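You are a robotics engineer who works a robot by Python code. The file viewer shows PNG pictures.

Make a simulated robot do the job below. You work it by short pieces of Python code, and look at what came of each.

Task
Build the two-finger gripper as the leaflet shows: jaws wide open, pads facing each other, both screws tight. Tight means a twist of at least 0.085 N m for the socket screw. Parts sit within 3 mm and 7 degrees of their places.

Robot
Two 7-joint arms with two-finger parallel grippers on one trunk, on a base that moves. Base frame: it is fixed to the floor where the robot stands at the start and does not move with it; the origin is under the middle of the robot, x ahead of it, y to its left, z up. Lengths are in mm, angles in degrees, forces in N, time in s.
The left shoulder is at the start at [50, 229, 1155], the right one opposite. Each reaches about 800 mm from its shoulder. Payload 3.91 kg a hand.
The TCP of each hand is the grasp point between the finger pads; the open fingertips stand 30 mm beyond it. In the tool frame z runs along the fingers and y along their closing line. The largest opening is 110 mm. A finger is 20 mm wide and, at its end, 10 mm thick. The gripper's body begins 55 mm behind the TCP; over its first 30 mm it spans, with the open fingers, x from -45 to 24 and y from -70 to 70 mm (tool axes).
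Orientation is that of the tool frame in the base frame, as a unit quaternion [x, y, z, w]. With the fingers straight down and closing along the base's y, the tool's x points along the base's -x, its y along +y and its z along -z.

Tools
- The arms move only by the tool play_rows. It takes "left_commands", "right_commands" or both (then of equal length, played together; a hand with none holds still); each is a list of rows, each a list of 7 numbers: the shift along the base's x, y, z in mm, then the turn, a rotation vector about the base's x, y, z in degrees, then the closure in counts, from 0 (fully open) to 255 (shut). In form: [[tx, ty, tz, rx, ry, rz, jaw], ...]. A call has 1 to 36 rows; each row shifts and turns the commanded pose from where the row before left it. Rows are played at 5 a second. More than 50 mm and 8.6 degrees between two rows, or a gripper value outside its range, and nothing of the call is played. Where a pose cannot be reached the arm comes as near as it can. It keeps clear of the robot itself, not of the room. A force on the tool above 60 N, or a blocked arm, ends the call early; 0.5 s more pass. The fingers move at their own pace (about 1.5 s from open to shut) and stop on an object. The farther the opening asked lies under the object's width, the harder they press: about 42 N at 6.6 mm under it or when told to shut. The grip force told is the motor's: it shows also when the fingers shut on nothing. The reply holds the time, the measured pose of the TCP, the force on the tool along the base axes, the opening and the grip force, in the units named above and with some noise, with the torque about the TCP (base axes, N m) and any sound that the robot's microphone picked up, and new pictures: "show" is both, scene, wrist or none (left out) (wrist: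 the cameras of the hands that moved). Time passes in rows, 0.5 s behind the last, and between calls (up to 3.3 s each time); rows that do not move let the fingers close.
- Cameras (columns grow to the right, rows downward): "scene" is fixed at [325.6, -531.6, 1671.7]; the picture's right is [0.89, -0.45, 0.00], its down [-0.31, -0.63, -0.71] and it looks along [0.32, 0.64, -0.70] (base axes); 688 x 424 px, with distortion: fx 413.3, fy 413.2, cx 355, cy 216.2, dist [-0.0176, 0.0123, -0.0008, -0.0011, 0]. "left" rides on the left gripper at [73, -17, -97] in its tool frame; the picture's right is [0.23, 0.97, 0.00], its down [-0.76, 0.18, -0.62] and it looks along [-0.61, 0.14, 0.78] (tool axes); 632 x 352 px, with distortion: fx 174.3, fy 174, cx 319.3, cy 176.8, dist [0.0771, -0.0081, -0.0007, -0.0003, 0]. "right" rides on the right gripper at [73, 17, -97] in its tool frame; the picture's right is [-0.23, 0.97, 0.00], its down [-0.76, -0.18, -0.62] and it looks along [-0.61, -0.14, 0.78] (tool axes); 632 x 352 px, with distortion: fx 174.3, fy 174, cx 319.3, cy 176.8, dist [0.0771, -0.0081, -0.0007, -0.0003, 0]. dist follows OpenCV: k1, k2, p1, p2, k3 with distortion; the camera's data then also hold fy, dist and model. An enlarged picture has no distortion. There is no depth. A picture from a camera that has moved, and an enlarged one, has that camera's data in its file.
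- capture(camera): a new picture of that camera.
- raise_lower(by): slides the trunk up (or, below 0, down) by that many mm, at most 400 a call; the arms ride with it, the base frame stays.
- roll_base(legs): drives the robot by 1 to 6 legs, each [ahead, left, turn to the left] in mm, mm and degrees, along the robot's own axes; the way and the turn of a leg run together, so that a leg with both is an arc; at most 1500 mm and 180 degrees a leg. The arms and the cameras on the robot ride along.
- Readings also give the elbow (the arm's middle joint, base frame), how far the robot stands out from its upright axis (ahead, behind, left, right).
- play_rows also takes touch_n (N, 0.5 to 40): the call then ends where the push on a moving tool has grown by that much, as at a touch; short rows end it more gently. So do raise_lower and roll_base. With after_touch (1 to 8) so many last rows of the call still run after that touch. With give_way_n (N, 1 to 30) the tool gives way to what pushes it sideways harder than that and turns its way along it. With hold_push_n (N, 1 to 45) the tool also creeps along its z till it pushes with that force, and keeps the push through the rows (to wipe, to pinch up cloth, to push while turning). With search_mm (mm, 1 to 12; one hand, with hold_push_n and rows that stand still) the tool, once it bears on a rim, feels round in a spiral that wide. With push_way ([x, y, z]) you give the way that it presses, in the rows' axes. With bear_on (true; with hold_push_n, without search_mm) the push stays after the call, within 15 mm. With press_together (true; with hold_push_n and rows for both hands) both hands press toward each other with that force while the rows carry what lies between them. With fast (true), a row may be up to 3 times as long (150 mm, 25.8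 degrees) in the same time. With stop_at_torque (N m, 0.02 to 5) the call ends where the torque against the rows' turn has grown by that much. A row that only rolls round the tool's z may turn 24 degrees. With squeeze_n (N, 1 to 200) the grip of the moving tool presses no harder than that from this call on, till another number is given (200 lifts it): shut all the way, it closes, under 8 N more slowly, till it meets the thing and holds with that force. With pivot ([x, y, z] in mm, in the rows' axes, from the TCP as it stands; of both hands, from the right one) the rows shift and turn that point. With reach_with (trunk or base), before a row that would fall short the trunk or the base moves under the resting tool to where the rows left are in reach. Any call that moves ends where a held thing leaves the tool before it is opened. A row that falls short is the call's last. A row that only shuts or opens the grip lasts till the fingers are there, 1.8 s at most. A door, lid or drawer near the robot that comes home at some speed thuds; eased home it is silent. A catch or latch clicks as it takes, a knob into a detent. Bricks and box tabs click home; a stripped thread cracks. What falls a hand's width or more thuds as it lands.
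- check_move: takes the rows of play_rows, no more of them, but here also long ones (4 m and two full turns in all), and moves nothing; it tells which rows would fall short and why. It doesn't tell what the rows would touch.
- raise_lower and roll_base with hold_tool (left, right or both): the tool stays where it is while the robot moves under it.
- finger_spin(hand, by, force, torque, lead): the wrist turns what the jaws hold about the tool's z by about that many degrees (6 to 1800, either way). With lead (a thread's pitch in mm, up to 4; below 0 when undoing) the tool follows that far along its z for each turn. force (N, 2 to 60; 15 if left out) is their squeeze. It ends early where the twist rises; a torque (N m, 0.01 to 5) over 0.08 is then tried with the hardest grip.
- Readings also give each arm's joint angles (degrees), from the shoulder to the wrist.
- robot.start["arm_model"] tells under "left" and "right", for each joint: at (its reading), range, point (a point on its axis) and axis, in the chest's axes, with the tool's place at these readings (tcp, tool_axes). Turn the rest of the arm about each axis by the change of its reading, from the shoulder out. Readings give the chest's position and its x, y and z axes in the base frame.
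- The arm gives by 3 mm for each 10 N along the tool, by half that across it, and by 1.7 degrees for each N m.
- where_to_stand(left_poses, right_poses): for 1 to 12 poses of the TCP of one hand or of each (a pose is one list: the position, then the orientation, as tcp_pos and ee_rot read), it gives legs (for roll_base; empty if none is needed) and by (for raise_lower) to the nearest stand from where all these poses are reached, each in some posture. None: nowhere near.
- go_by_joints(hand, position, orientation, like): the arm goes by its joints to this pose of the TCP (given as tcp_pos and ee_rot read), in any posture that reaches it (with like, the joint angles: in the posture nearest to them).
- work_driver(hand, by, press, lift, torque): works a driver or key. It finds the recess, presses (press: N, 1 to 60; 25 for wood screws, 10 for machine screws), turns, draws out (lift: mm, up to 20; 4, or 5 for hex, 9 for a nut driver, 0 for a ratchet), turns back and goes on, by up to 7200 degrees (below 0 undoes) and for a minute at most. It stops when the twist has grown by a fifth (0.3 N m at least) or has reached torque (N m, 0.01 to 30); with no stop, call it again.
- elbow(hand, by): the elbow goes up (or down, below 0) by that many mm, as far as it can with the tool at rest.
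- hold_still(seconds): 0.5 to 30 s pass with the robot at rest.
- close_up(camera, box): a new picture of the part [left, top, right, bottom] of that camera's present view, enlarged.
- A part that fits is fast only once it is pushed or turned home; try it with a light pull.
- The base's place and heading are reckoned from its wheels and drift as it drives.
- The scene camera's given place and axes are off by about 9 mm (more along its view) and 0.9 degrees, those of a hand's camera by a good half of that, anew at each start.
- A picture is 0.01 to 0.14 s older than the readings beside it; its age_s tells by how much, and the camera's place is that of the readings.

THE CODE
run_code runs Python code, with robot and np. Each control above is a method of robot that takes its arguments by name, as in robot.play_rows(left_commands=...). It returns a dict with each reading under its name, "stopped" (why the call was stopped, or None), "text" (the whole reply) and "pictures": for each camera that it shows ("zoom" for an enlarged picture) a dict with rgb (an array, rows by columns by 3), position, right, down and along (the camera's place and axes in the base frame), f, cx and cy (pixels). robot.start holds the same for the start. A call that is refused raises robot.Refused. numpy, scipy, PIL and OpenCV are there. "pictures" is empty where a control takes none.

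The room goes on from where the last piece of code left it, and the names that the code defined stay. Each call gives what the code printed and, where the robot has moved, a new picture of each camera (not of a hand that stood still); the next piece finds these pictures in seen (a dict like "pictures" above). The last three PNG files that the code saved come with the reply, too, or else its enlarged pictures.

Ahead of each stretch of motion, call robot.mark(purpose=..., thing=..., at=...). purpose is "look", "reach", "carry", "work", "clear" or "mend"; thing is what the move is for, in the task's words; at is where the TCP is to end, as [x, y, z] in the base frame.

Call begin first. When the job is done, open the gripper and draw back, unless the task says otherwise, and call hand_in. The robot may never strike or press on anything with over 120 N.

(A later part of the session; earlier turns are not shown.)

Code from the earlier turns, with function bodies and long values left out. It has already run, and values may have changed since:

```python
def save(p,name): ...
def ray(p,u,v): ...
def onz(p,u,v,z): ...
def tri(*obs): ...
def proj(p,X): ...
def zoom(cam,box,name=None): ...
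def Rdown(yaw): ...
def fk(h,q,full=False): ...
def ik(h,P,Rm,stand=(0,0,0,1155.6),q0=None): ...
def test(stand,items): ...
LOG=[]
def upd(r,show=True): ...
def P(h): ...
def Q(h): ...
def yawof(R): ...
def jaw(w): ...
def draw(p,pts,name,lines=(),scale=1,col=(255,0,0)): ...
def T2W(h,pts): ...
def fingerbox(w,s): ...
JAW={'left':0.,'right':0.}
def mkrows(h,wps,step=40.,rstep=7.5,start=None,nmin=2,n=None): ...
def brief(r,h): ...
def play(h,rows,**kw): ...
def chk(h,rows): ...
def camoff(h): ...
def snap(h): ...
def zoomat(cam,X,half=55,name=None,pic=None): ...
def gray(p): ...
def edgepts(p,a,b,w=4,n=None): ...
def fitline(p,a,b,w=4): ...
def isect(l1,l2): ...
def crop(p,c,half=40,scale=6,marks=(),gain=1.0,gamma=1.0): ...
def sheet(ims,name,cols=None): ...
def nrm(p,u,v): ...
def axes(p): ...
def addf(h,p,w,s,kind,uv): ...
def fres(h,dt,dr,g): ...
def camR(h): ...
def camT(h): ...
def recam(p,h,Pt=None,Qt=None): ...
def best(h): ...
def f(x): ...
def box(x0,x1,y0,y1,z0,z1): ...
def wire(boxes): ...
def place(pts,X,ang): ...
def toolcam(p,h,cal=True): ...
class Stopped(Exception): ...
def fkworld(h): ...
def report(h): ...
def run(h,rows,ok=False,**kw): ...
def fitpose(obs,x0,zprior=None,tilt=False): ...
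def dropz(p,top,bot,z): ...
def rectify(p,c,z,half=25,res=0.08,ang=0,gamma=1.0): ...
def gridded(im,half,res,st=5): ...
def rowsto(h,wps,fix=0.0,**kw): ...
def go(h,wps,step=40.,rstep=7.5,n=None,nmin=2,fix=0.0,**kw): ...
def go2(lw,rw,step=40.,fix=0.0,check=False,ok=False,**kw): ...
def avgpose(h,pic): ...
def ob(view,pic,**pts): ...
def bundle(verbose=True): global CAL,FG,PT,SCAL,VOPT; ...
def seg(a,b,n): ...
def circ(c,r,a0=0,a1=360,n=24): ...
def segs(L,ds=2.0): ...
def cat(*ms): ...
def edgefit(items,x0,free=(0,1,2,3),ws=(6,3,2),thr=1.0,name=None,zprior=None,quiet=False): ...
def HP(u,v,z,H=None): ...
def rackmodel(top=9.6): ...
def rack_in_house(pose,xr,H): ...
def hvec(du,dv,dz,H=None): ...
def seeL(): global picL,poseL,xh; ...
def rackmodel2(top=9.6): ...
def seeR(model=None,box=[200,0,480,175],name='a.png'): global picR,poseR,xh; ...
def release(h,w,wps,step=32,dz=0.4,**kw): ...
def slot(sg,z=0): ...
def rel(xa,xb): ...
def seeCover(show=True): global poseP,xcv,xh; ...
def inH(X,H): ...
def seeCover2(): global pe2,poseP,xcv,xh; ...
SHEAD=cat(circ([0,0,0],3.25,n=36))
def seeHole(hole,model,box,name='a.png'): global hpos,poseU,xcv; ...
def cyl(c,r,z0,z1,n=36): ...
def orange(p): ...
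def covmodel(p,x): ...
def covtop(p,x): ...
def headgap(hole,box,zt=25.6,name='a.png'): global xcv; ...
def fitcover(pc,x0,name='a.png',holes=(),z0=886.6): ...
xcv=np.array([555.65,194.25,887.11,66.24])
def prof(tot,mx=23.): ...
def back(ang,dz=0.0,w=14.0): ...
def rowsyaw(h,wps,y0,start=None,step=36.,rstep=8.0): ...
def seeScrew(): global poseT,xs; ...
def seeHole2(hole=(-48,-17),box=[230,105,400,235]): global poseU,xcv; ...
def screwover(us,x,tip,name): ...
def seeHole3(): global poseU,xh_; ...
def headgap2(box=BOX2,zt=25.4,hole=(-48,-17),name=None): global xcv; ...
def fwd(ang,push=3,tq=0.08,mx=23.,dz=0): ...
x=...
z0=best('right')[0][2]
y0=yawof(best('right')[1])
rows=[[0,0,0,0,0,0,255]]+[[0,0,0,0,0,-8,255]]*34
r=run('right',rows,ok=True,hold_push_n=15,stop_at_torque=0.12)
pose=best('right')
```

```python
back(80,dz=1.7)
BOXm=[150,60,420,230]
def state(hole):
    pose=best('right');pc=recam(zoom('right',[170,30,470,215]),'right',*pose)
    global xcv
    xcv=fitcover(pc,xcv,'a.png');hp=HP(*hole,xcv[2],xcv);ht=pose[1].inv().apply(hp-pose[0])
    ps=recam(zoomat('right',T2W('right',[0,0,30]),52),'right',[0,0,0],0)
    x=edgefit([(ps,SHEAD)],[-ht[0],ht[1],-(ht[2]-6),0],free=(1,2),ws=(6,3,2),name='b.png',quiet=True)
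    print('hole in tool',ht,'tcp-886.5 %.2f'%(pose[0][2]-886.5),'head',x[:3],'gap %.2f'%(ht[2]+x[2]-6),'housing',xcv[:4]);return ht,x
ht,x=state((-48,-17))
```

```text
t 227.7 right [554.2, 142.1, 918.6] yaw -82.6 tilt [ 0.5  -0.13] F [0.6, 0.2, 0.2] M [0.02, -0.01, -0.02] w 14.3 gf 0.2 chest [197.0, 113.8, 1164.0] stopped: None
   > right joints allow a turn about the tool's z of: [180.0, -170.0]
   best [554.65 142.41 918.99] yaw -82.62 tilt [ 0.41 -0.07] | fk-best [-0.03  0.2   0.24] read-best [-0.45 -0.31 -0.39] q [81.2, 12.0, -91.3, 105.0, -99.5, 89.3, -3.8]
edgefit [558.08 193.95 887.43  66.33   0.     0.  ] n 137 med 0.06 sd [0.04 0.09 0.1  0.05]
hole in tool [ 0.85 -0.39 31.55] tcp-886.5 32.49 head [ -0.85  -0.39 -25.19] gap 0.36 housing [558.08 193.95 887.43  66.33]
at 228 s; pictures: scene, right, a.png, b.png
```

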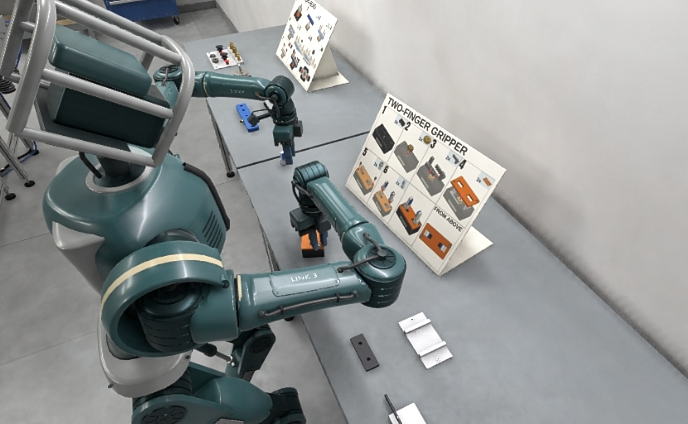

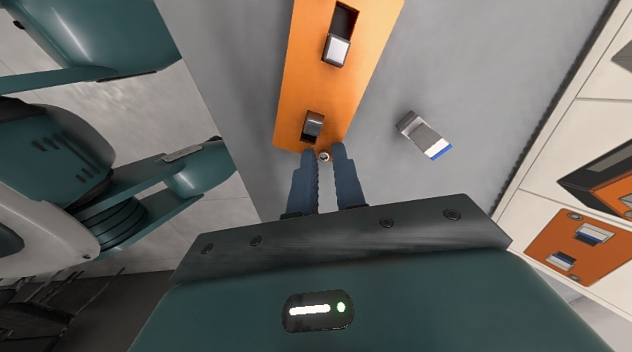

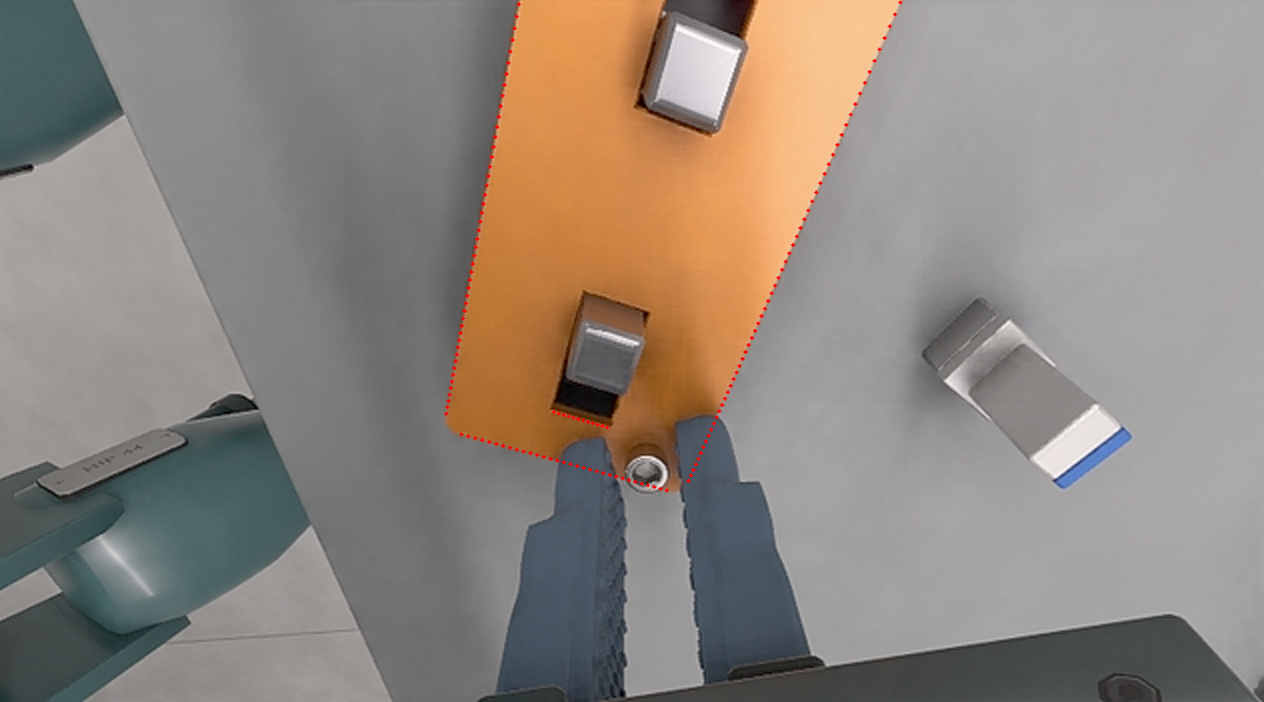

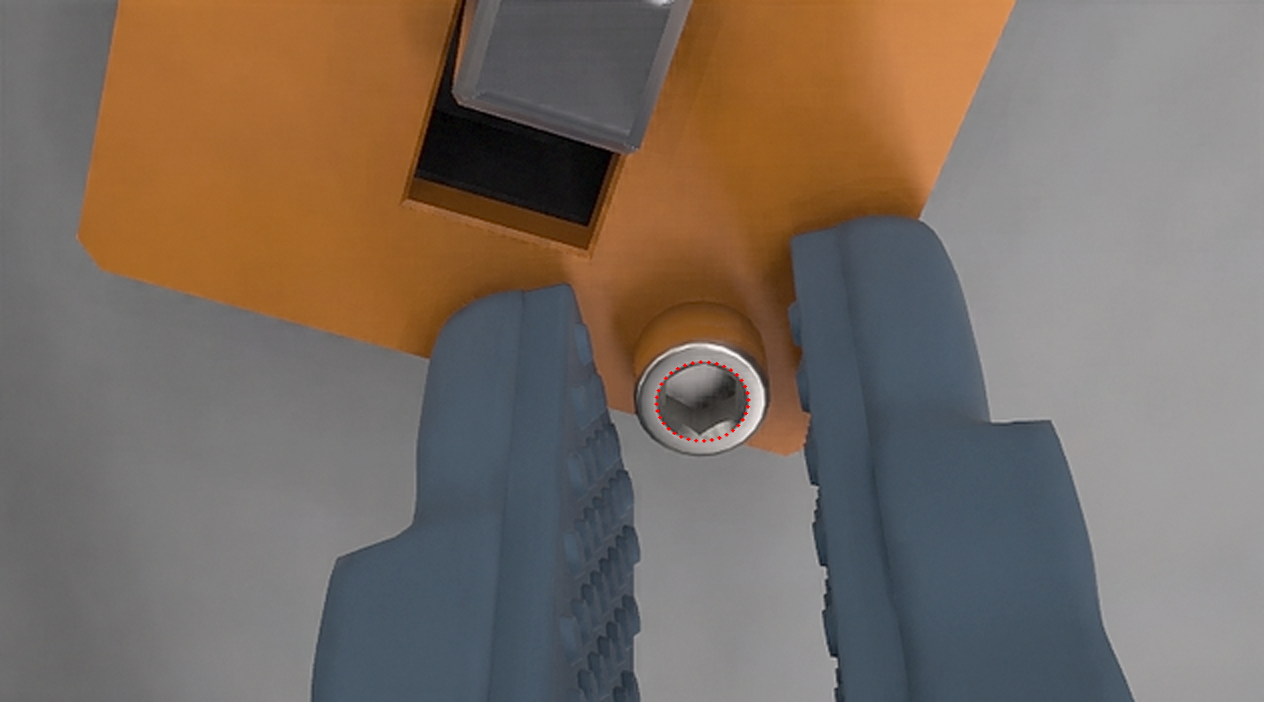

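```python
run('right',[[0,0,0.7,0,0,0,jaw(13)],[0,0,0,0,0,0,255],[0,0,0,0,0,0,255]])
def turn(n,step,push,tq,tail=0):
    z0=best('right')[0][2];y0=yawof(best('right')[1])
    rows=[[0,0,0,0,0,0,255]]+[[0,0,0,0,0,-step,255]]*n+[[0,0,0,0,0,0,255]]*tail
    kw=dict(stop_at_torque=tq) if tq else {}
    if push: kw['hold_push_n']=push
    r=run('right',rows,ok=True,**kw)
    pose=best('right');print('turned %.1f'%((y0-yawof(pose[1])+20)%360-20),'z %.2f -> %.2f'%(z0,pose[0][2]));return r
r=turn(7,7,4,0.06)
ht,x=state((-48,-17))
```

```text
t 228.7 right [553.9, 142.5, 918.8] yaw -83.0 tilt [ 0.41 -0.06] F [-0.1, -1.2, -0.1] M [-0.01, -0.04, -0.01] w 8.4 gf 41.9 chest [197.0, 113.8, 1164.0] stopped: None
   > right joints allow a turn about the tool's z of: [180.0, -170.0]
   best [553.37 143.56 919.17] yaw -82.95 tilt [ 0.46 -0.04] | fk-best [0.16 0.31 0.28] read-best [ 0.53 -1.06 -0.37] q [81.2, 11.8, -91.3, 105.1, -99.6, 89.3, -3.2]
t 229.8 right [553.9, 142.7, 918.7] yaw -85.4 tilt [0.4 0.1] F [0.2, 0.1, 0.5] M [0.02, 0.01, 0.02] w 8.4 gf 41.9 chest [197.0, 113.9, 1164.0] stopped: stopped in row 3 (right hand): the torque grew by the amount asked; the commanded pose is now the measured one
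   > right joints allow a turn about the tool's z of: [180.0, -170.0]
   > stopped in row 3 (right hand): the torque grew by the amount asked; the commanded pose is now the measured one
   best [553.21 143.67 919.02] yaw -85.35 tilt [0.42 0.03] | fk-best [-0.55  0.28 -0.01] read-best [ 0.69 -0.97 -0.32] q [81.0, 11.8, -91.2, 105.2, -99.7, 89.4, -0.7]
turned 2.4 z 919.17 -> 919.02
edgefit [557.3  194.25 887.3   66.18   0.     0.  ] n 139 med 0.05 sd [0.04 0.09 0.1  0.05]
hole in tool [-0.22  0.01 31.73] tcp-886.5 32.52 head [  0.22   0.06 -25.43] gap 0.30 housing [557.3  194.25 887.3   66.18]
at 230 s; pictures: scene, right, a.png, b.png
```

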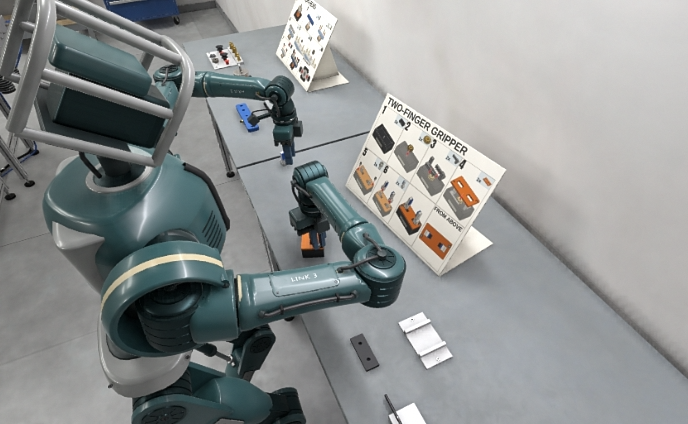

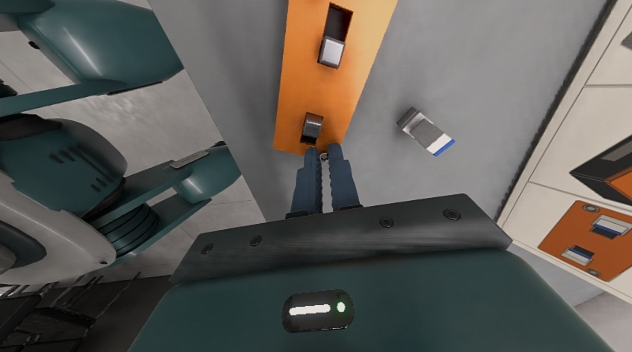

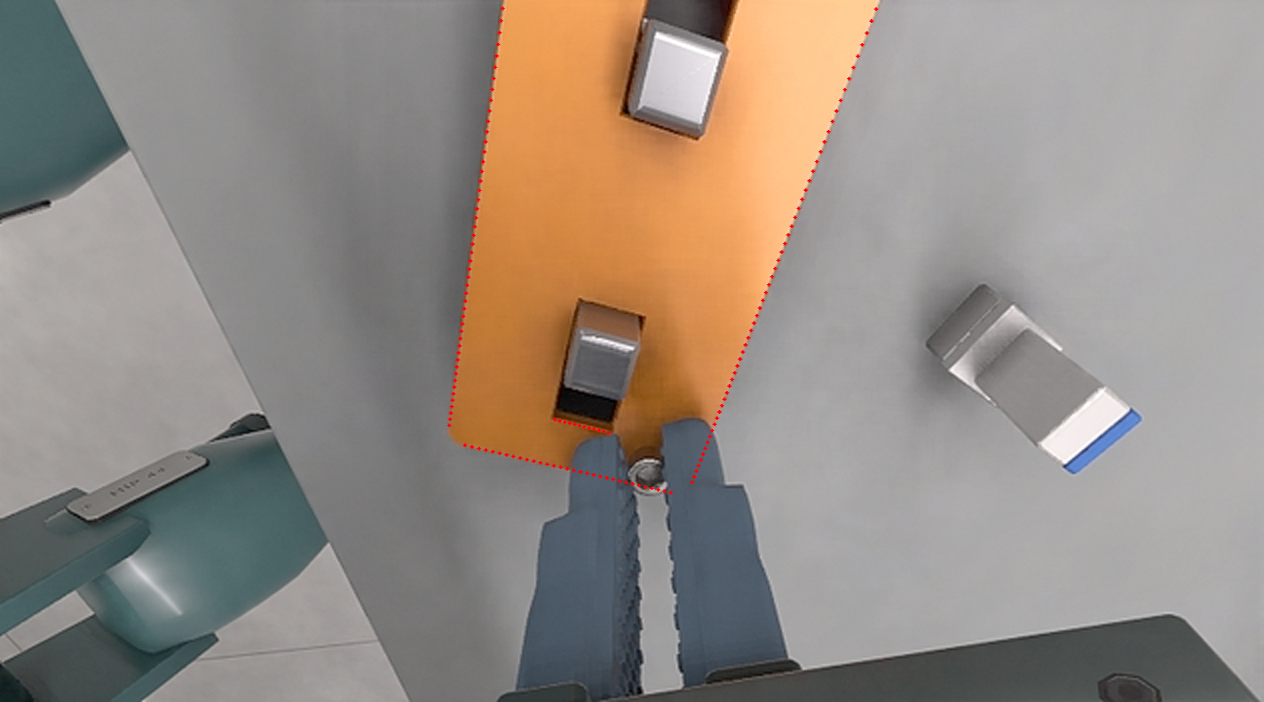

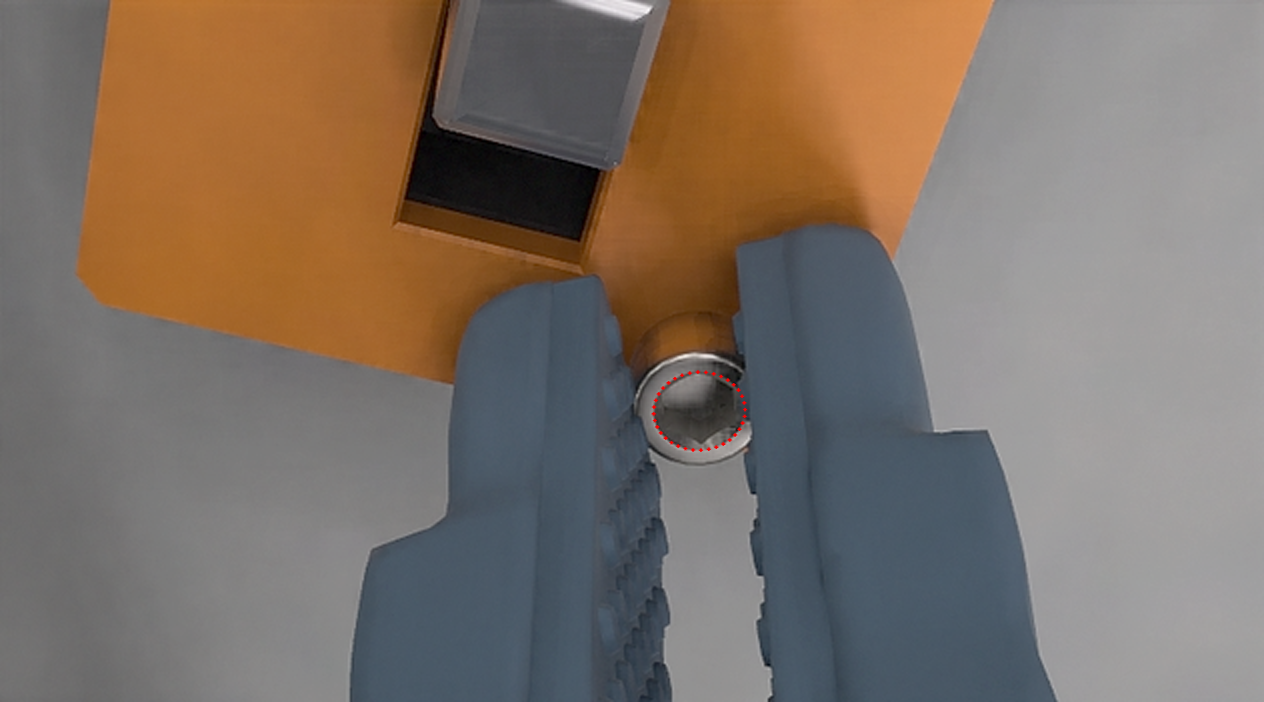

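```python
def hexview(name,zt):
    ps=recam(zoomat('right',T2W('right',[0,0,30]),52),'right',*best('right'))
    pose=best('right');c=pose[0]+pose[1].apply([0,0,zt]);return gridded(rectify(ps,c,c[2],7,.03,ang=xcv[3],gamma=.6),7,.03,2)
hv0=hexview('',25.6)
r=turn(6,3,12,0.15)
ht,x=state((-48,-17));hv1=hexview('',-x[2]);sheet([hv0,hv1],'c.png')
```

```text
t 232.3 right [554.4, 144.1, 918.9] yaw -102.9 tilt [ 0.55 -0.14] F [-0.4, -1.7, 13.9] M [-0.07, 0.04, 0.1] w 8.2 gf 42.2 chest [196.6, 113.7, 1163.9] stopped: None
   > right joints allow a turn about the tool's z of: [160.0, -190.0]
   best [554.43 144.11 918.31] yaw -102.86 tilt [ 0.47 -0.13] | fk-best [-0.14  0.01 -0.12] read-best [-0.03 -0.01  0.59] q [80.0, 11.7, -90.3, 104.8, -100.5, 90.4, 16.4]
turned 17.5 z 919.02 -> 918.31
edgefit [558.64 194.45 887.27  65.92   0.     0.  ] n 142 med 0.08 sd [0.05 0.08 0.09 0.05]
hole in tool [-0.36 -0.03 31.05] tcp-886.5 31.81 head [  0.36   0.08 -24.62] gap 0.43 housing [558.64 194.45 887.27  65.92]
at 232 s; pictures: scene, right, a.png, b.png, c.png
```

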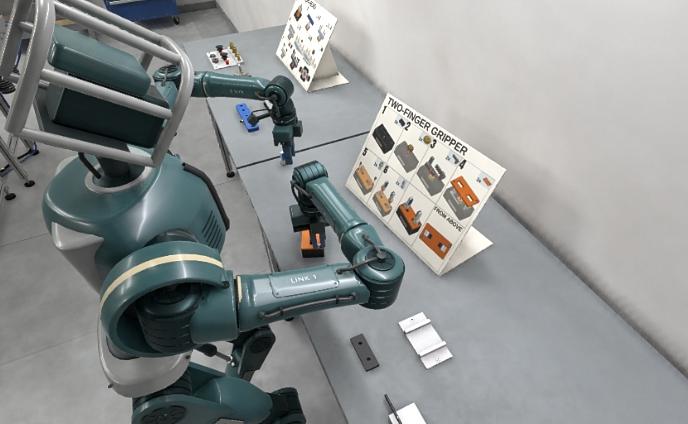

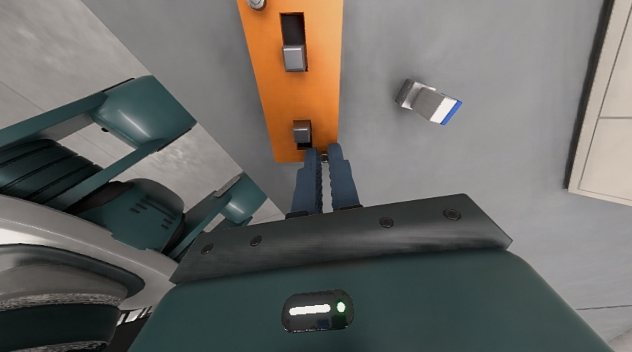

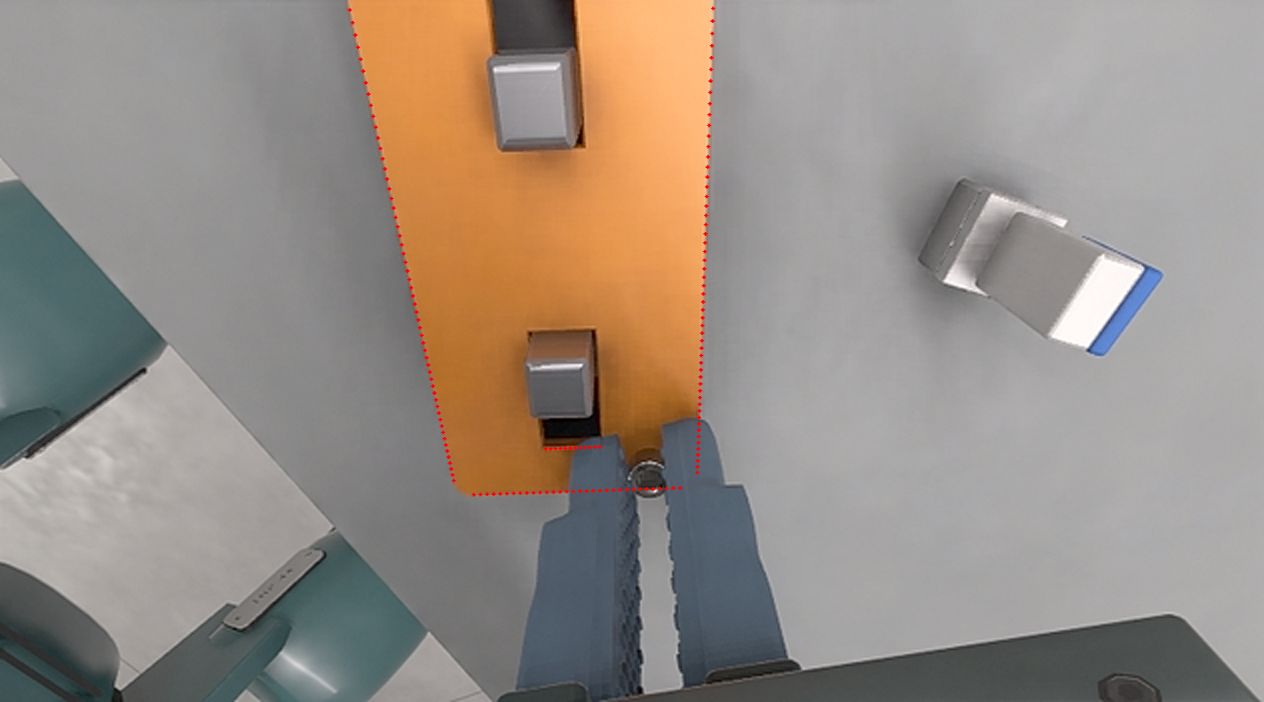

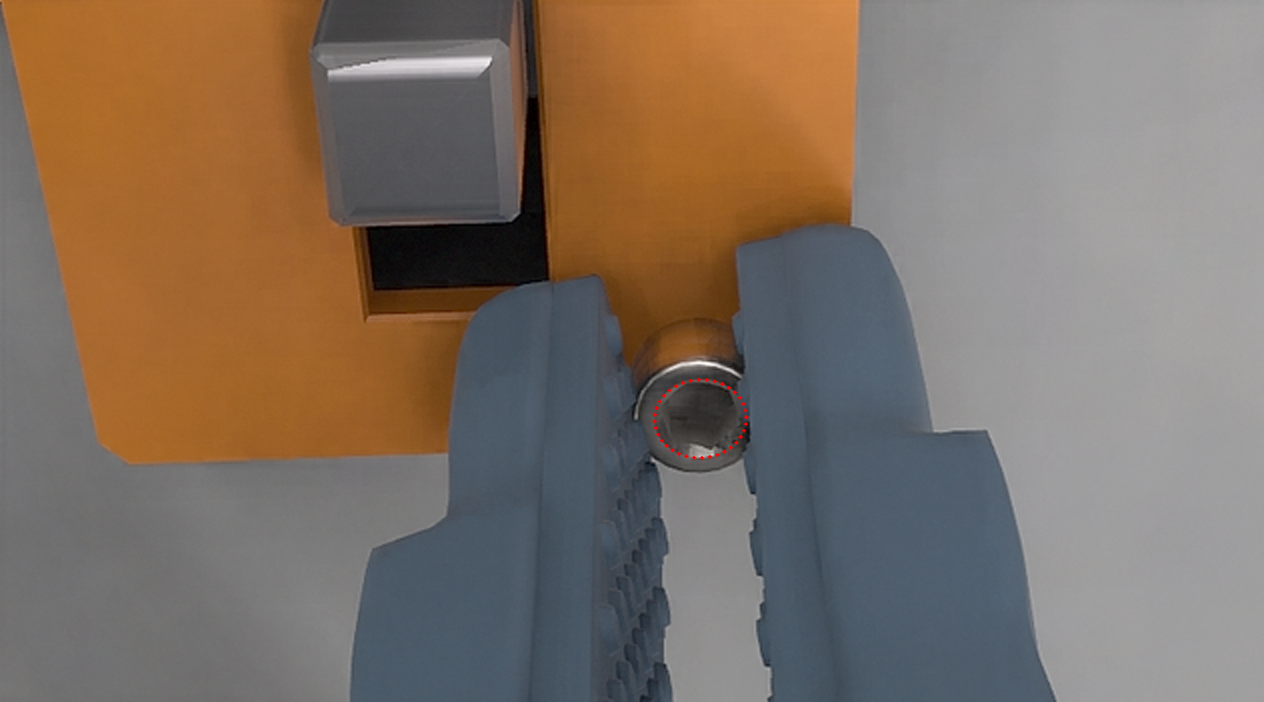

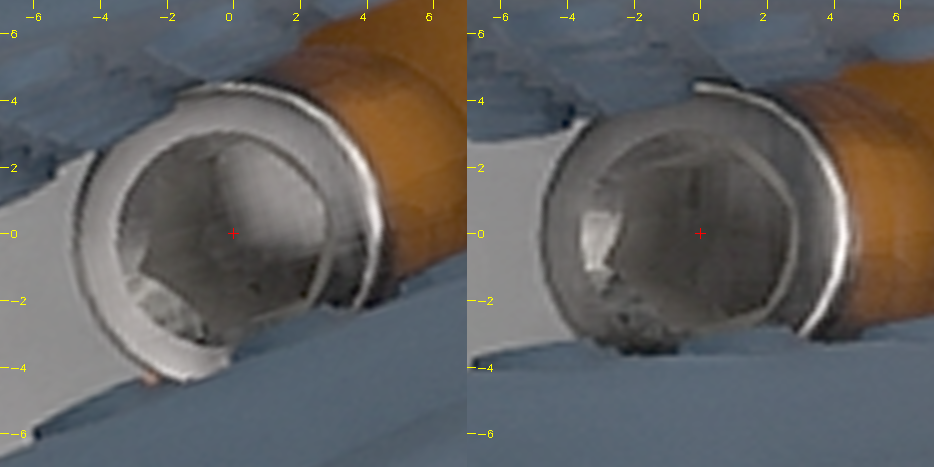

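```python
r=upd(robot.hold_still(seconds=2))
print([ (l['time_s'],l['right_moment'][2]) for l in LOG if 'right_moment' in l and l['time_s']<100][:60])
a=np.array([l['right_moment'][2] for l in LOG if 'right_moment' in l and l['time_s']<113]);print(a.mean(),a.std(),len(a))
```

```text
time_s: 234.3
left_tcp_pos: [595.6, 455.4, 966.7]
left_ee_rot: [0.261, 0.965, 0.002, 0.003]
left_force: [-0.1, 0.1, -0.2]
left_mean force: [-0.06, 0.04, 0.1]
left_moment: [0.01, 0.0, -0.02]
left_gripper_width: 30.2
left_gripper_force: 0.0
left_joint angles: [82.5, 72.7, -82.7, 113.4, -92.3, 90.8, -170.0]
left_elbow: [353.1, 631.2, 1150.6]
right_tcp_pos: [554.5, 144.0, 918.9]
right_ee_rot: [0.784, 0.621, 0.004, 0.001]
right_force: [-1.4, -2.3, 12.2]
right_mean force: [-0.94, -1.96, 12.92]
right_moment: [-0.07, 0.06, 0.01]
right_gripper_width: 8.2
right_gripper_force: 42.2
right_joint angles: [79.9, 11.8, -90.2, 104.9, -100.5, 90.3, 16.7]
right_elbow: [552.3, -157.6, 1108.4]
trunk travel left (down, up): [-384.0, 119.0]
robot x, y, heading: [194.8, 114.0, 0.7]
stands out: [451.0, 295.0, 583.0, 320.0]
chest position: [196.7, 113.6, 1163.9]
chest axes: [[1.0, 0.0071, 0.0009], [-0.0071, 1.0, 0.0002], [-0.0009, -0.0002, 1.0]]
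[(3.3, -0.03), (6.3, 0.02), (6.8, -0.01), (7.3, -0.04), (7.8, 0.0), (8.3, 0.01), (10.0, 0.0), (12.1, -0.02), (13.0, 0.01), (14.9, -0.01), (17.1, -0.03), (19.2, -0.04), (21.2, 0.0), (22.2, 0.0), (23.5, 0.01), (26.9, -0.01), (29.4, 0.01), (30.2, -0.02), (34.3, -0.02), (35.9, -0.04), (53.4, 0.0), (54.8, -0.01), (57.2, -0.01), (57.9, -0.02), (58.4, 0.01), (58.8, 0.0), (60.3, 0.0), (62.8, -0.01), (65.4, 0.0), (67.5, -0.01), (68.3, -0.03), (74.8, 0.03), (75.5, 0.03), (78.2, -0.01), (82.4, 0.01), (84.3, -0.04), (85.6, -0.03), (89.3, 0.01), (89.9, -0.01), (91.8, -0.07), (92.3, 0.0), (92.8, -0.02), (93.9, -0.01), (94.4, 0.03), (95.0, 0.02), (97.7, 0.02)]
-0.005 0.021147629234082536 54
at 234 s; pictures: scene
```

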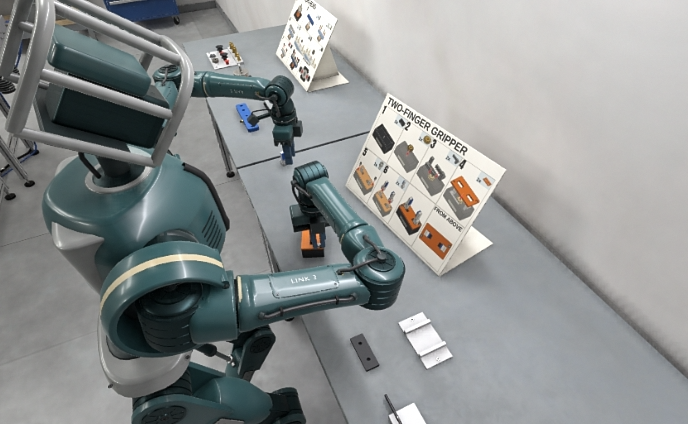

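```python
print(best('right')[0])
run('right',[[0,0,3.9,0,0,0,255],[0,0,0,0,0,0,jaw(14)],[0,0,1.9,0,0,0,jaw(14)]])
ht,x=state((-48,-17))
```

```text
[553.97 144.36 918.3 ]
t 235.5 right [554.2, 143.2, 919.3] yaw -103.2 tilt [0.25 0.05] F [-0.9, -0.5, -0.5] M [0.0, -0.05, 0.0] w 14.1 gf 0.0 chest [197.0, 114.1, 1164.1] stopped: None
   > right joints allow a turn about the tool's z of: [160.0, -190.0]
   best [554.11 142.98 918.63] yaw -103.20 tilt [0.35 0.06] | fk-best [-0.22  0.18  0.34] read-best [0.09 0.22 0.67] q [80.0, 12.0, -90.2, 105.1, -100.4, 90.3, 16.7]
edgefit [557.85 194.26 887.3   66.05   0.     0.  ] n 140 med 0.06 sd [0.05 0.08 0.09 0.05]
hole in tool [ 0.38 -0.5  31.33] tcp-886.5 32.13 head [ -0.38  -0.45 -24.94] gap 0.39 housing [557.85 194.26 887.3   66.05]
at 236 s; pictures: scene, right, a.png, b.png
```

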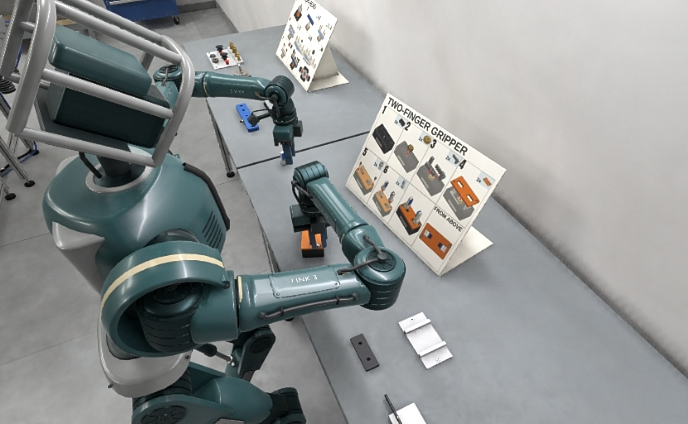

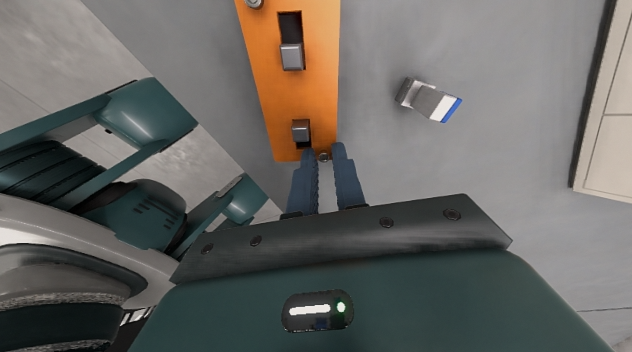

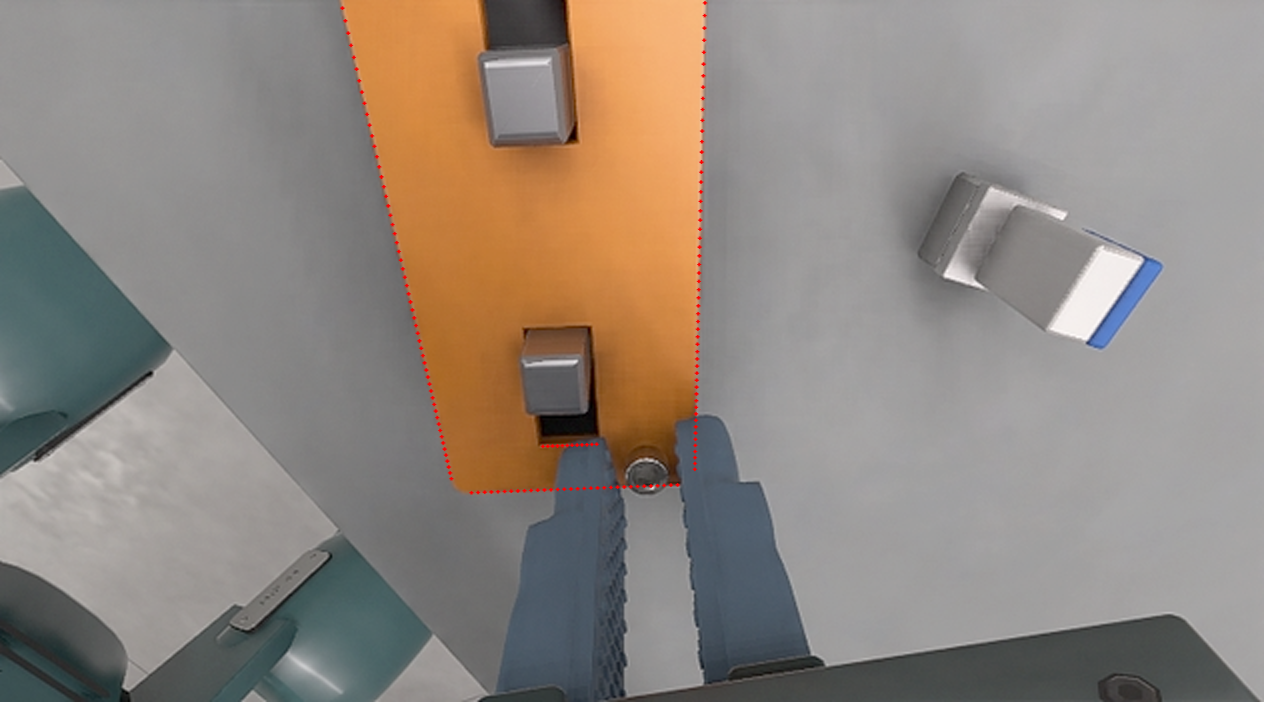

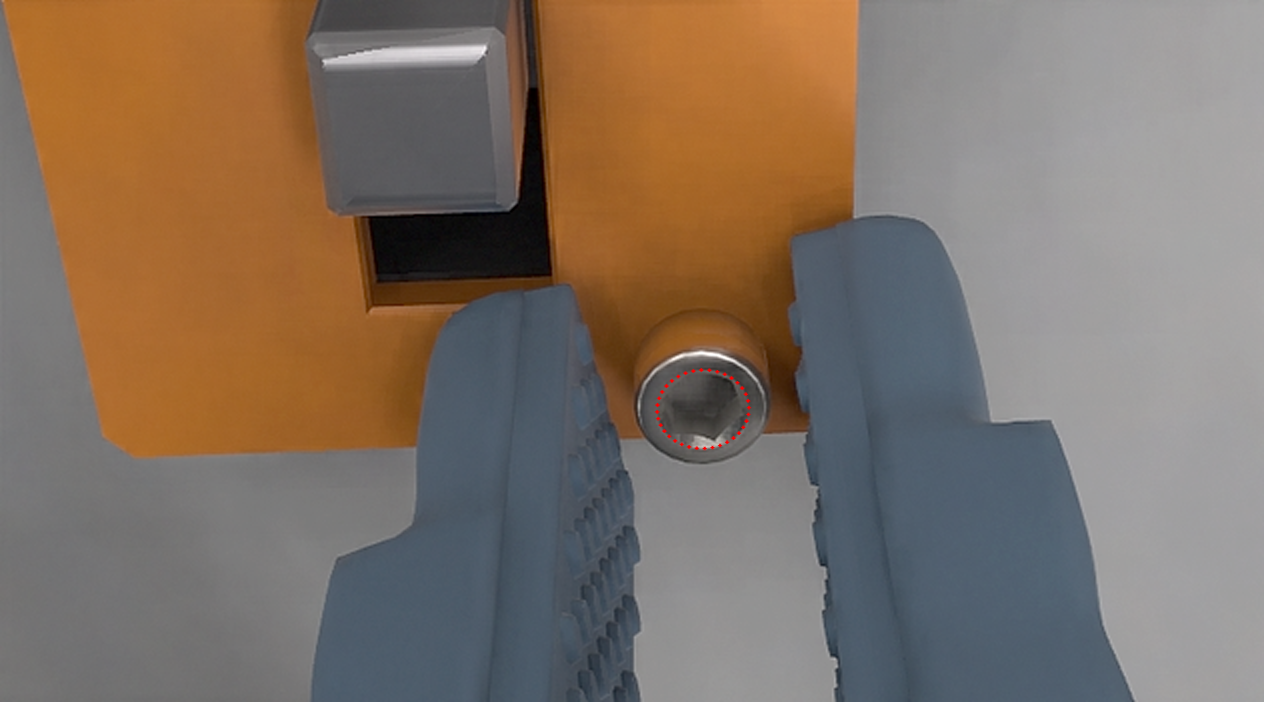

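```python
from PIL import Image
for c in ('scene','right','left'):
    p=robot.capture(camera=c)['pictures'][c]
    Image.fromarray(p['rgb']).resize((p['rgb'].shape[1]*2,p['rgb'].shape[0]*2),Image.LANCZOS).save(f'o_{c}.png')
print(best('right')[0],yawof(best('right')[1]))
```

```text
[554.11 142.98 918.63] -103.1979492115671
at 236 s; pictures: o_scene.png, o_right.png, o_left.png
```

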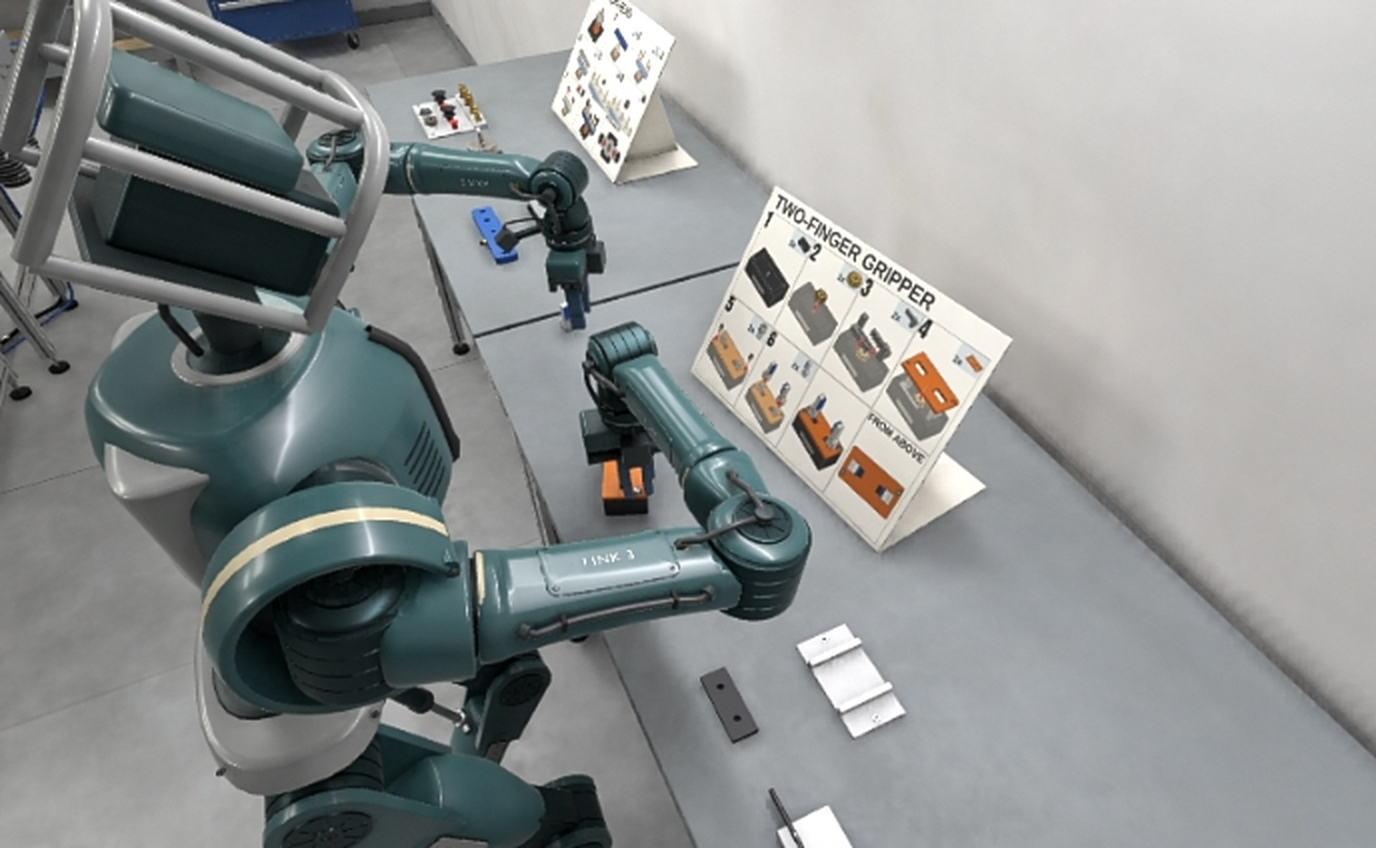

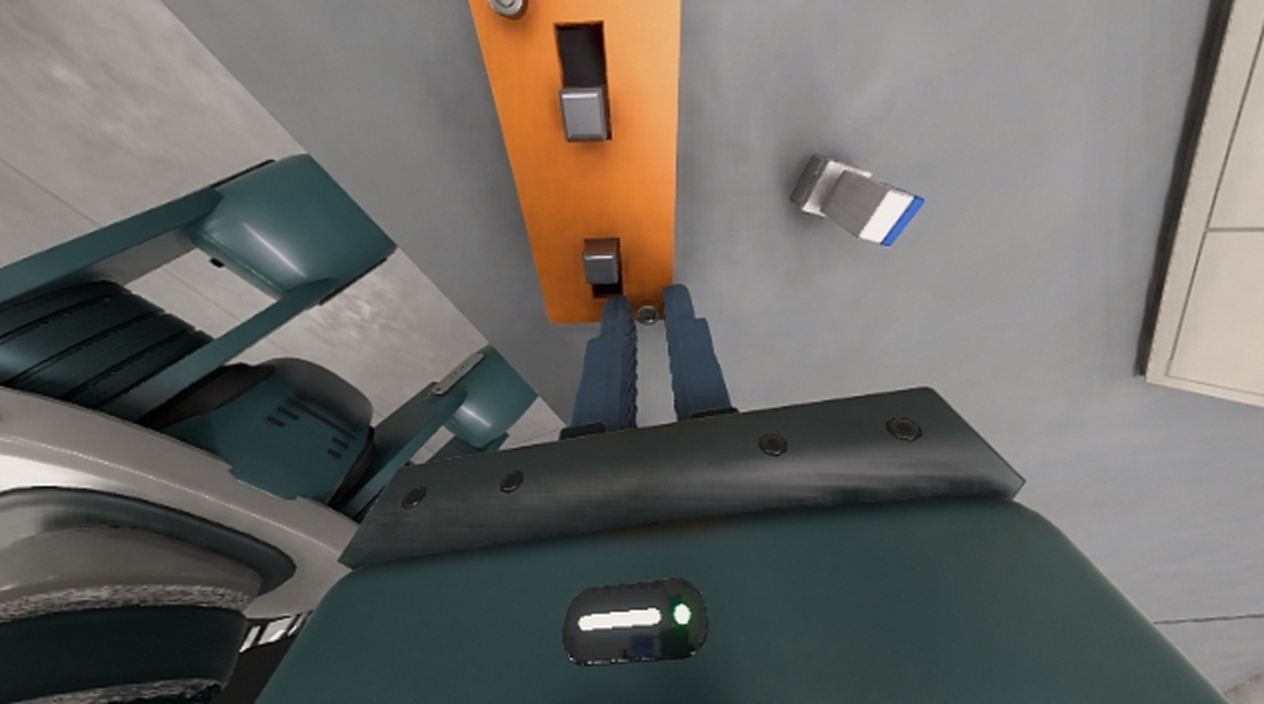

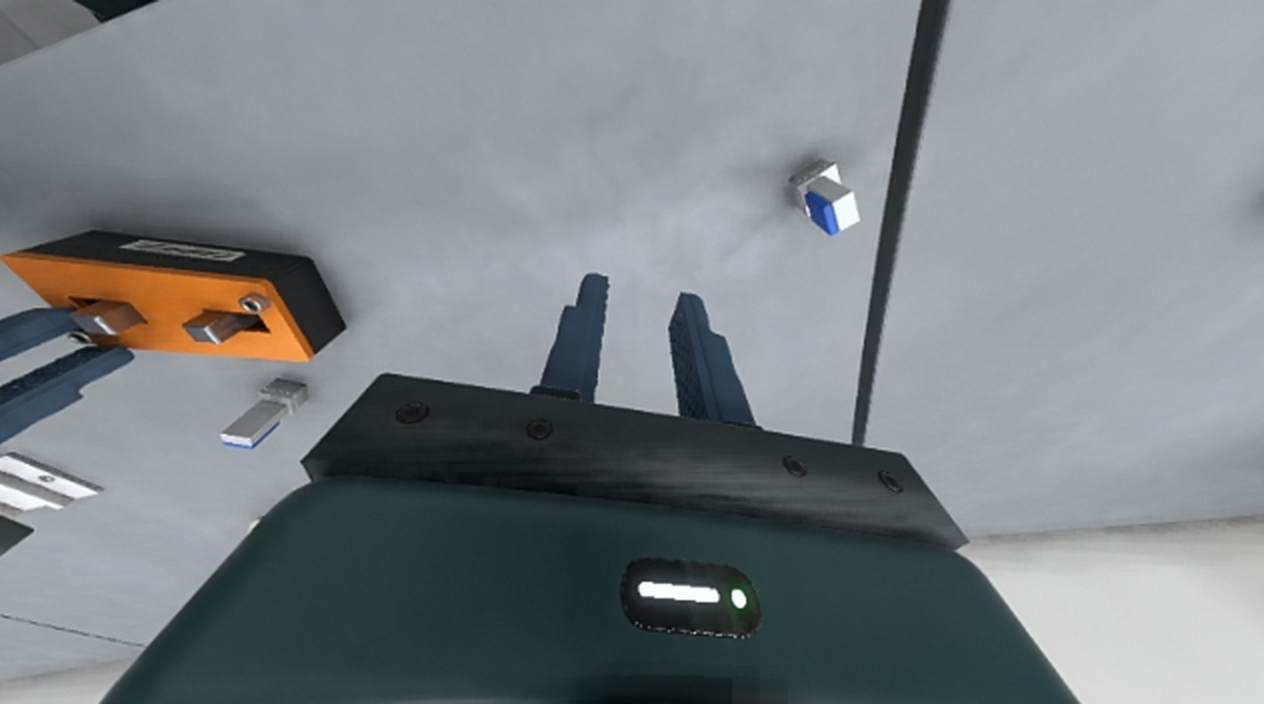

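```python
robot.mark(purpose='work',thing='socket screw',at=[554,143,920])
r=run('right',[[0,0,1.6,0,0,0,jaw(14)],[0,0,0,0,0,0,jaw(14)]])
print(best('right')[0])
```

```text
t 236.0 right [553.5, 143.0, 919.4] yaw -103.2 tilt [0.41 0.03] F [0.2, 0.0, 0.2] M [0.02, -0.03, -0.01] w 14.1 gf 0.0 chest [197.0, 114.1, 1164.1] stopped: None
   > right joints allow a turn about the tool's z of: [160.0, -190.0]
   best [553.94 143.18 919.93] yaw -103.21 tilt [0.38 0.05] | fk-best [-0.28  0.01  0.21] read-best [-0.44 -0.18 -0.53] q [80.1, 12.0, -90.1, 105.2, -100.3, 90.4, 16.8]
[553.94 143.18 919.93]
at 236 s; pictures: scene
```

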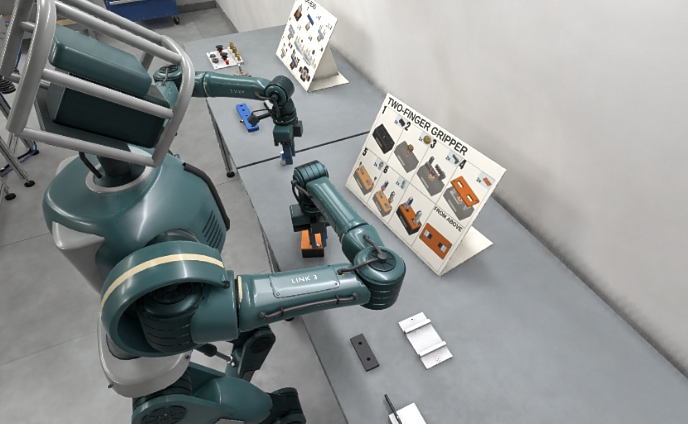

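```python
r=turn(3,8,7,0.11)
print(r['text'])
state((-48,-17))
```

```text
t 238.3 right [553.6, 142.9, 919.5] yaw -105.7 tilt [0.41 0.02] F [0.2, -1.1, 1.0] M [0.01, 0.06, -0.04] w 7.6 gf 41.6 chest [197.0, 114.2, 1164.0] stopped: stopped in row 3 (right hand): the torque grew by the amount asked; the commanded pose is now the measured one
   > right joints allow a turn about the tool's z of: [160.0, -190.0]
   > stopped in row 3 (right hand): the torque grew by the amount asked; the commanded pose is now the measured one
   best [553.72 143.5  920.17] yaw -105.74 tilt [0.44 0.12] | fk-best [0.19 0.02 0.42] read-best [-0.12 -0.6  -0.67] q [80.0, 12.0, -89.9, 105.2, -100.4, 90.5, 19.3]
turned 2.5 z 919.93 -> 920.17
time_s: 238.3
left_tcp_pos: [597.6, 455.3, 966.5]
left_ee_rot: [0.261, 0.965, 0.001, 0.003]
left_force: [-0.4, 0.3, -0.4]
left_moment: [-0.01, 0.01, 0.02]
left_gripper_width: 30.2
left_gripper_force: 0.0
left_joint angles: [82.6, 72.7, -82.7, 113.4, -92.2, 90.8, -170.0]
left_elbow: [353.1, 631.2, 1150.6]
right_tcp_pos: [553.6, 142.9, 919.5]
right_ee_rot: [0.797, 0.604, 0.003, 0.002]
right_force: [0.2, -1.1, 1.0]
right_moment: [0.01, 0.06, -0.04]
right_gripper_width: 7.6
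right_gripper_force: 41.6
right_joint angles: [80.0, 12.0, -89.9, 105.2, -100.4, 90.5, 19.3]
right_elbow: [555.3, -156.2, 1110.3]
right joints allow a turn about the tool's z of: [160.0, -190.0]
trunk travel left (down, up): [-384.0, 119.0]
robot x, y, heading: [194.8, 114.1, 0.7]
stands out: [451.0, 295.0, 583.0, 321.0]
chest position: [197.0, 114.2, 1164.0]
chest axes: [[1.0, 0.0072, 0.0], [-0.0072, 1.0, 0.0], [0.0, 0.0, 1.0]]
stopped in row 3 (right hand): the torque grew by the amount asked; the commanded pose is now the measured one
edgefit [557.67 194.75 887.48  66.43   0.     0.  ] n 137 med 0.07 sd [0.05 0.08 0.1  0.05]
hole in tool [ 0.39 -0.01 32.69] tcp-886.5 33.67 head [ -0.39  -0.02 -28.26] gap -1.56 housing [557.67 194.75 887.48  66.43]
at 238 s; pictures: scene, right, a.png, b.png
```

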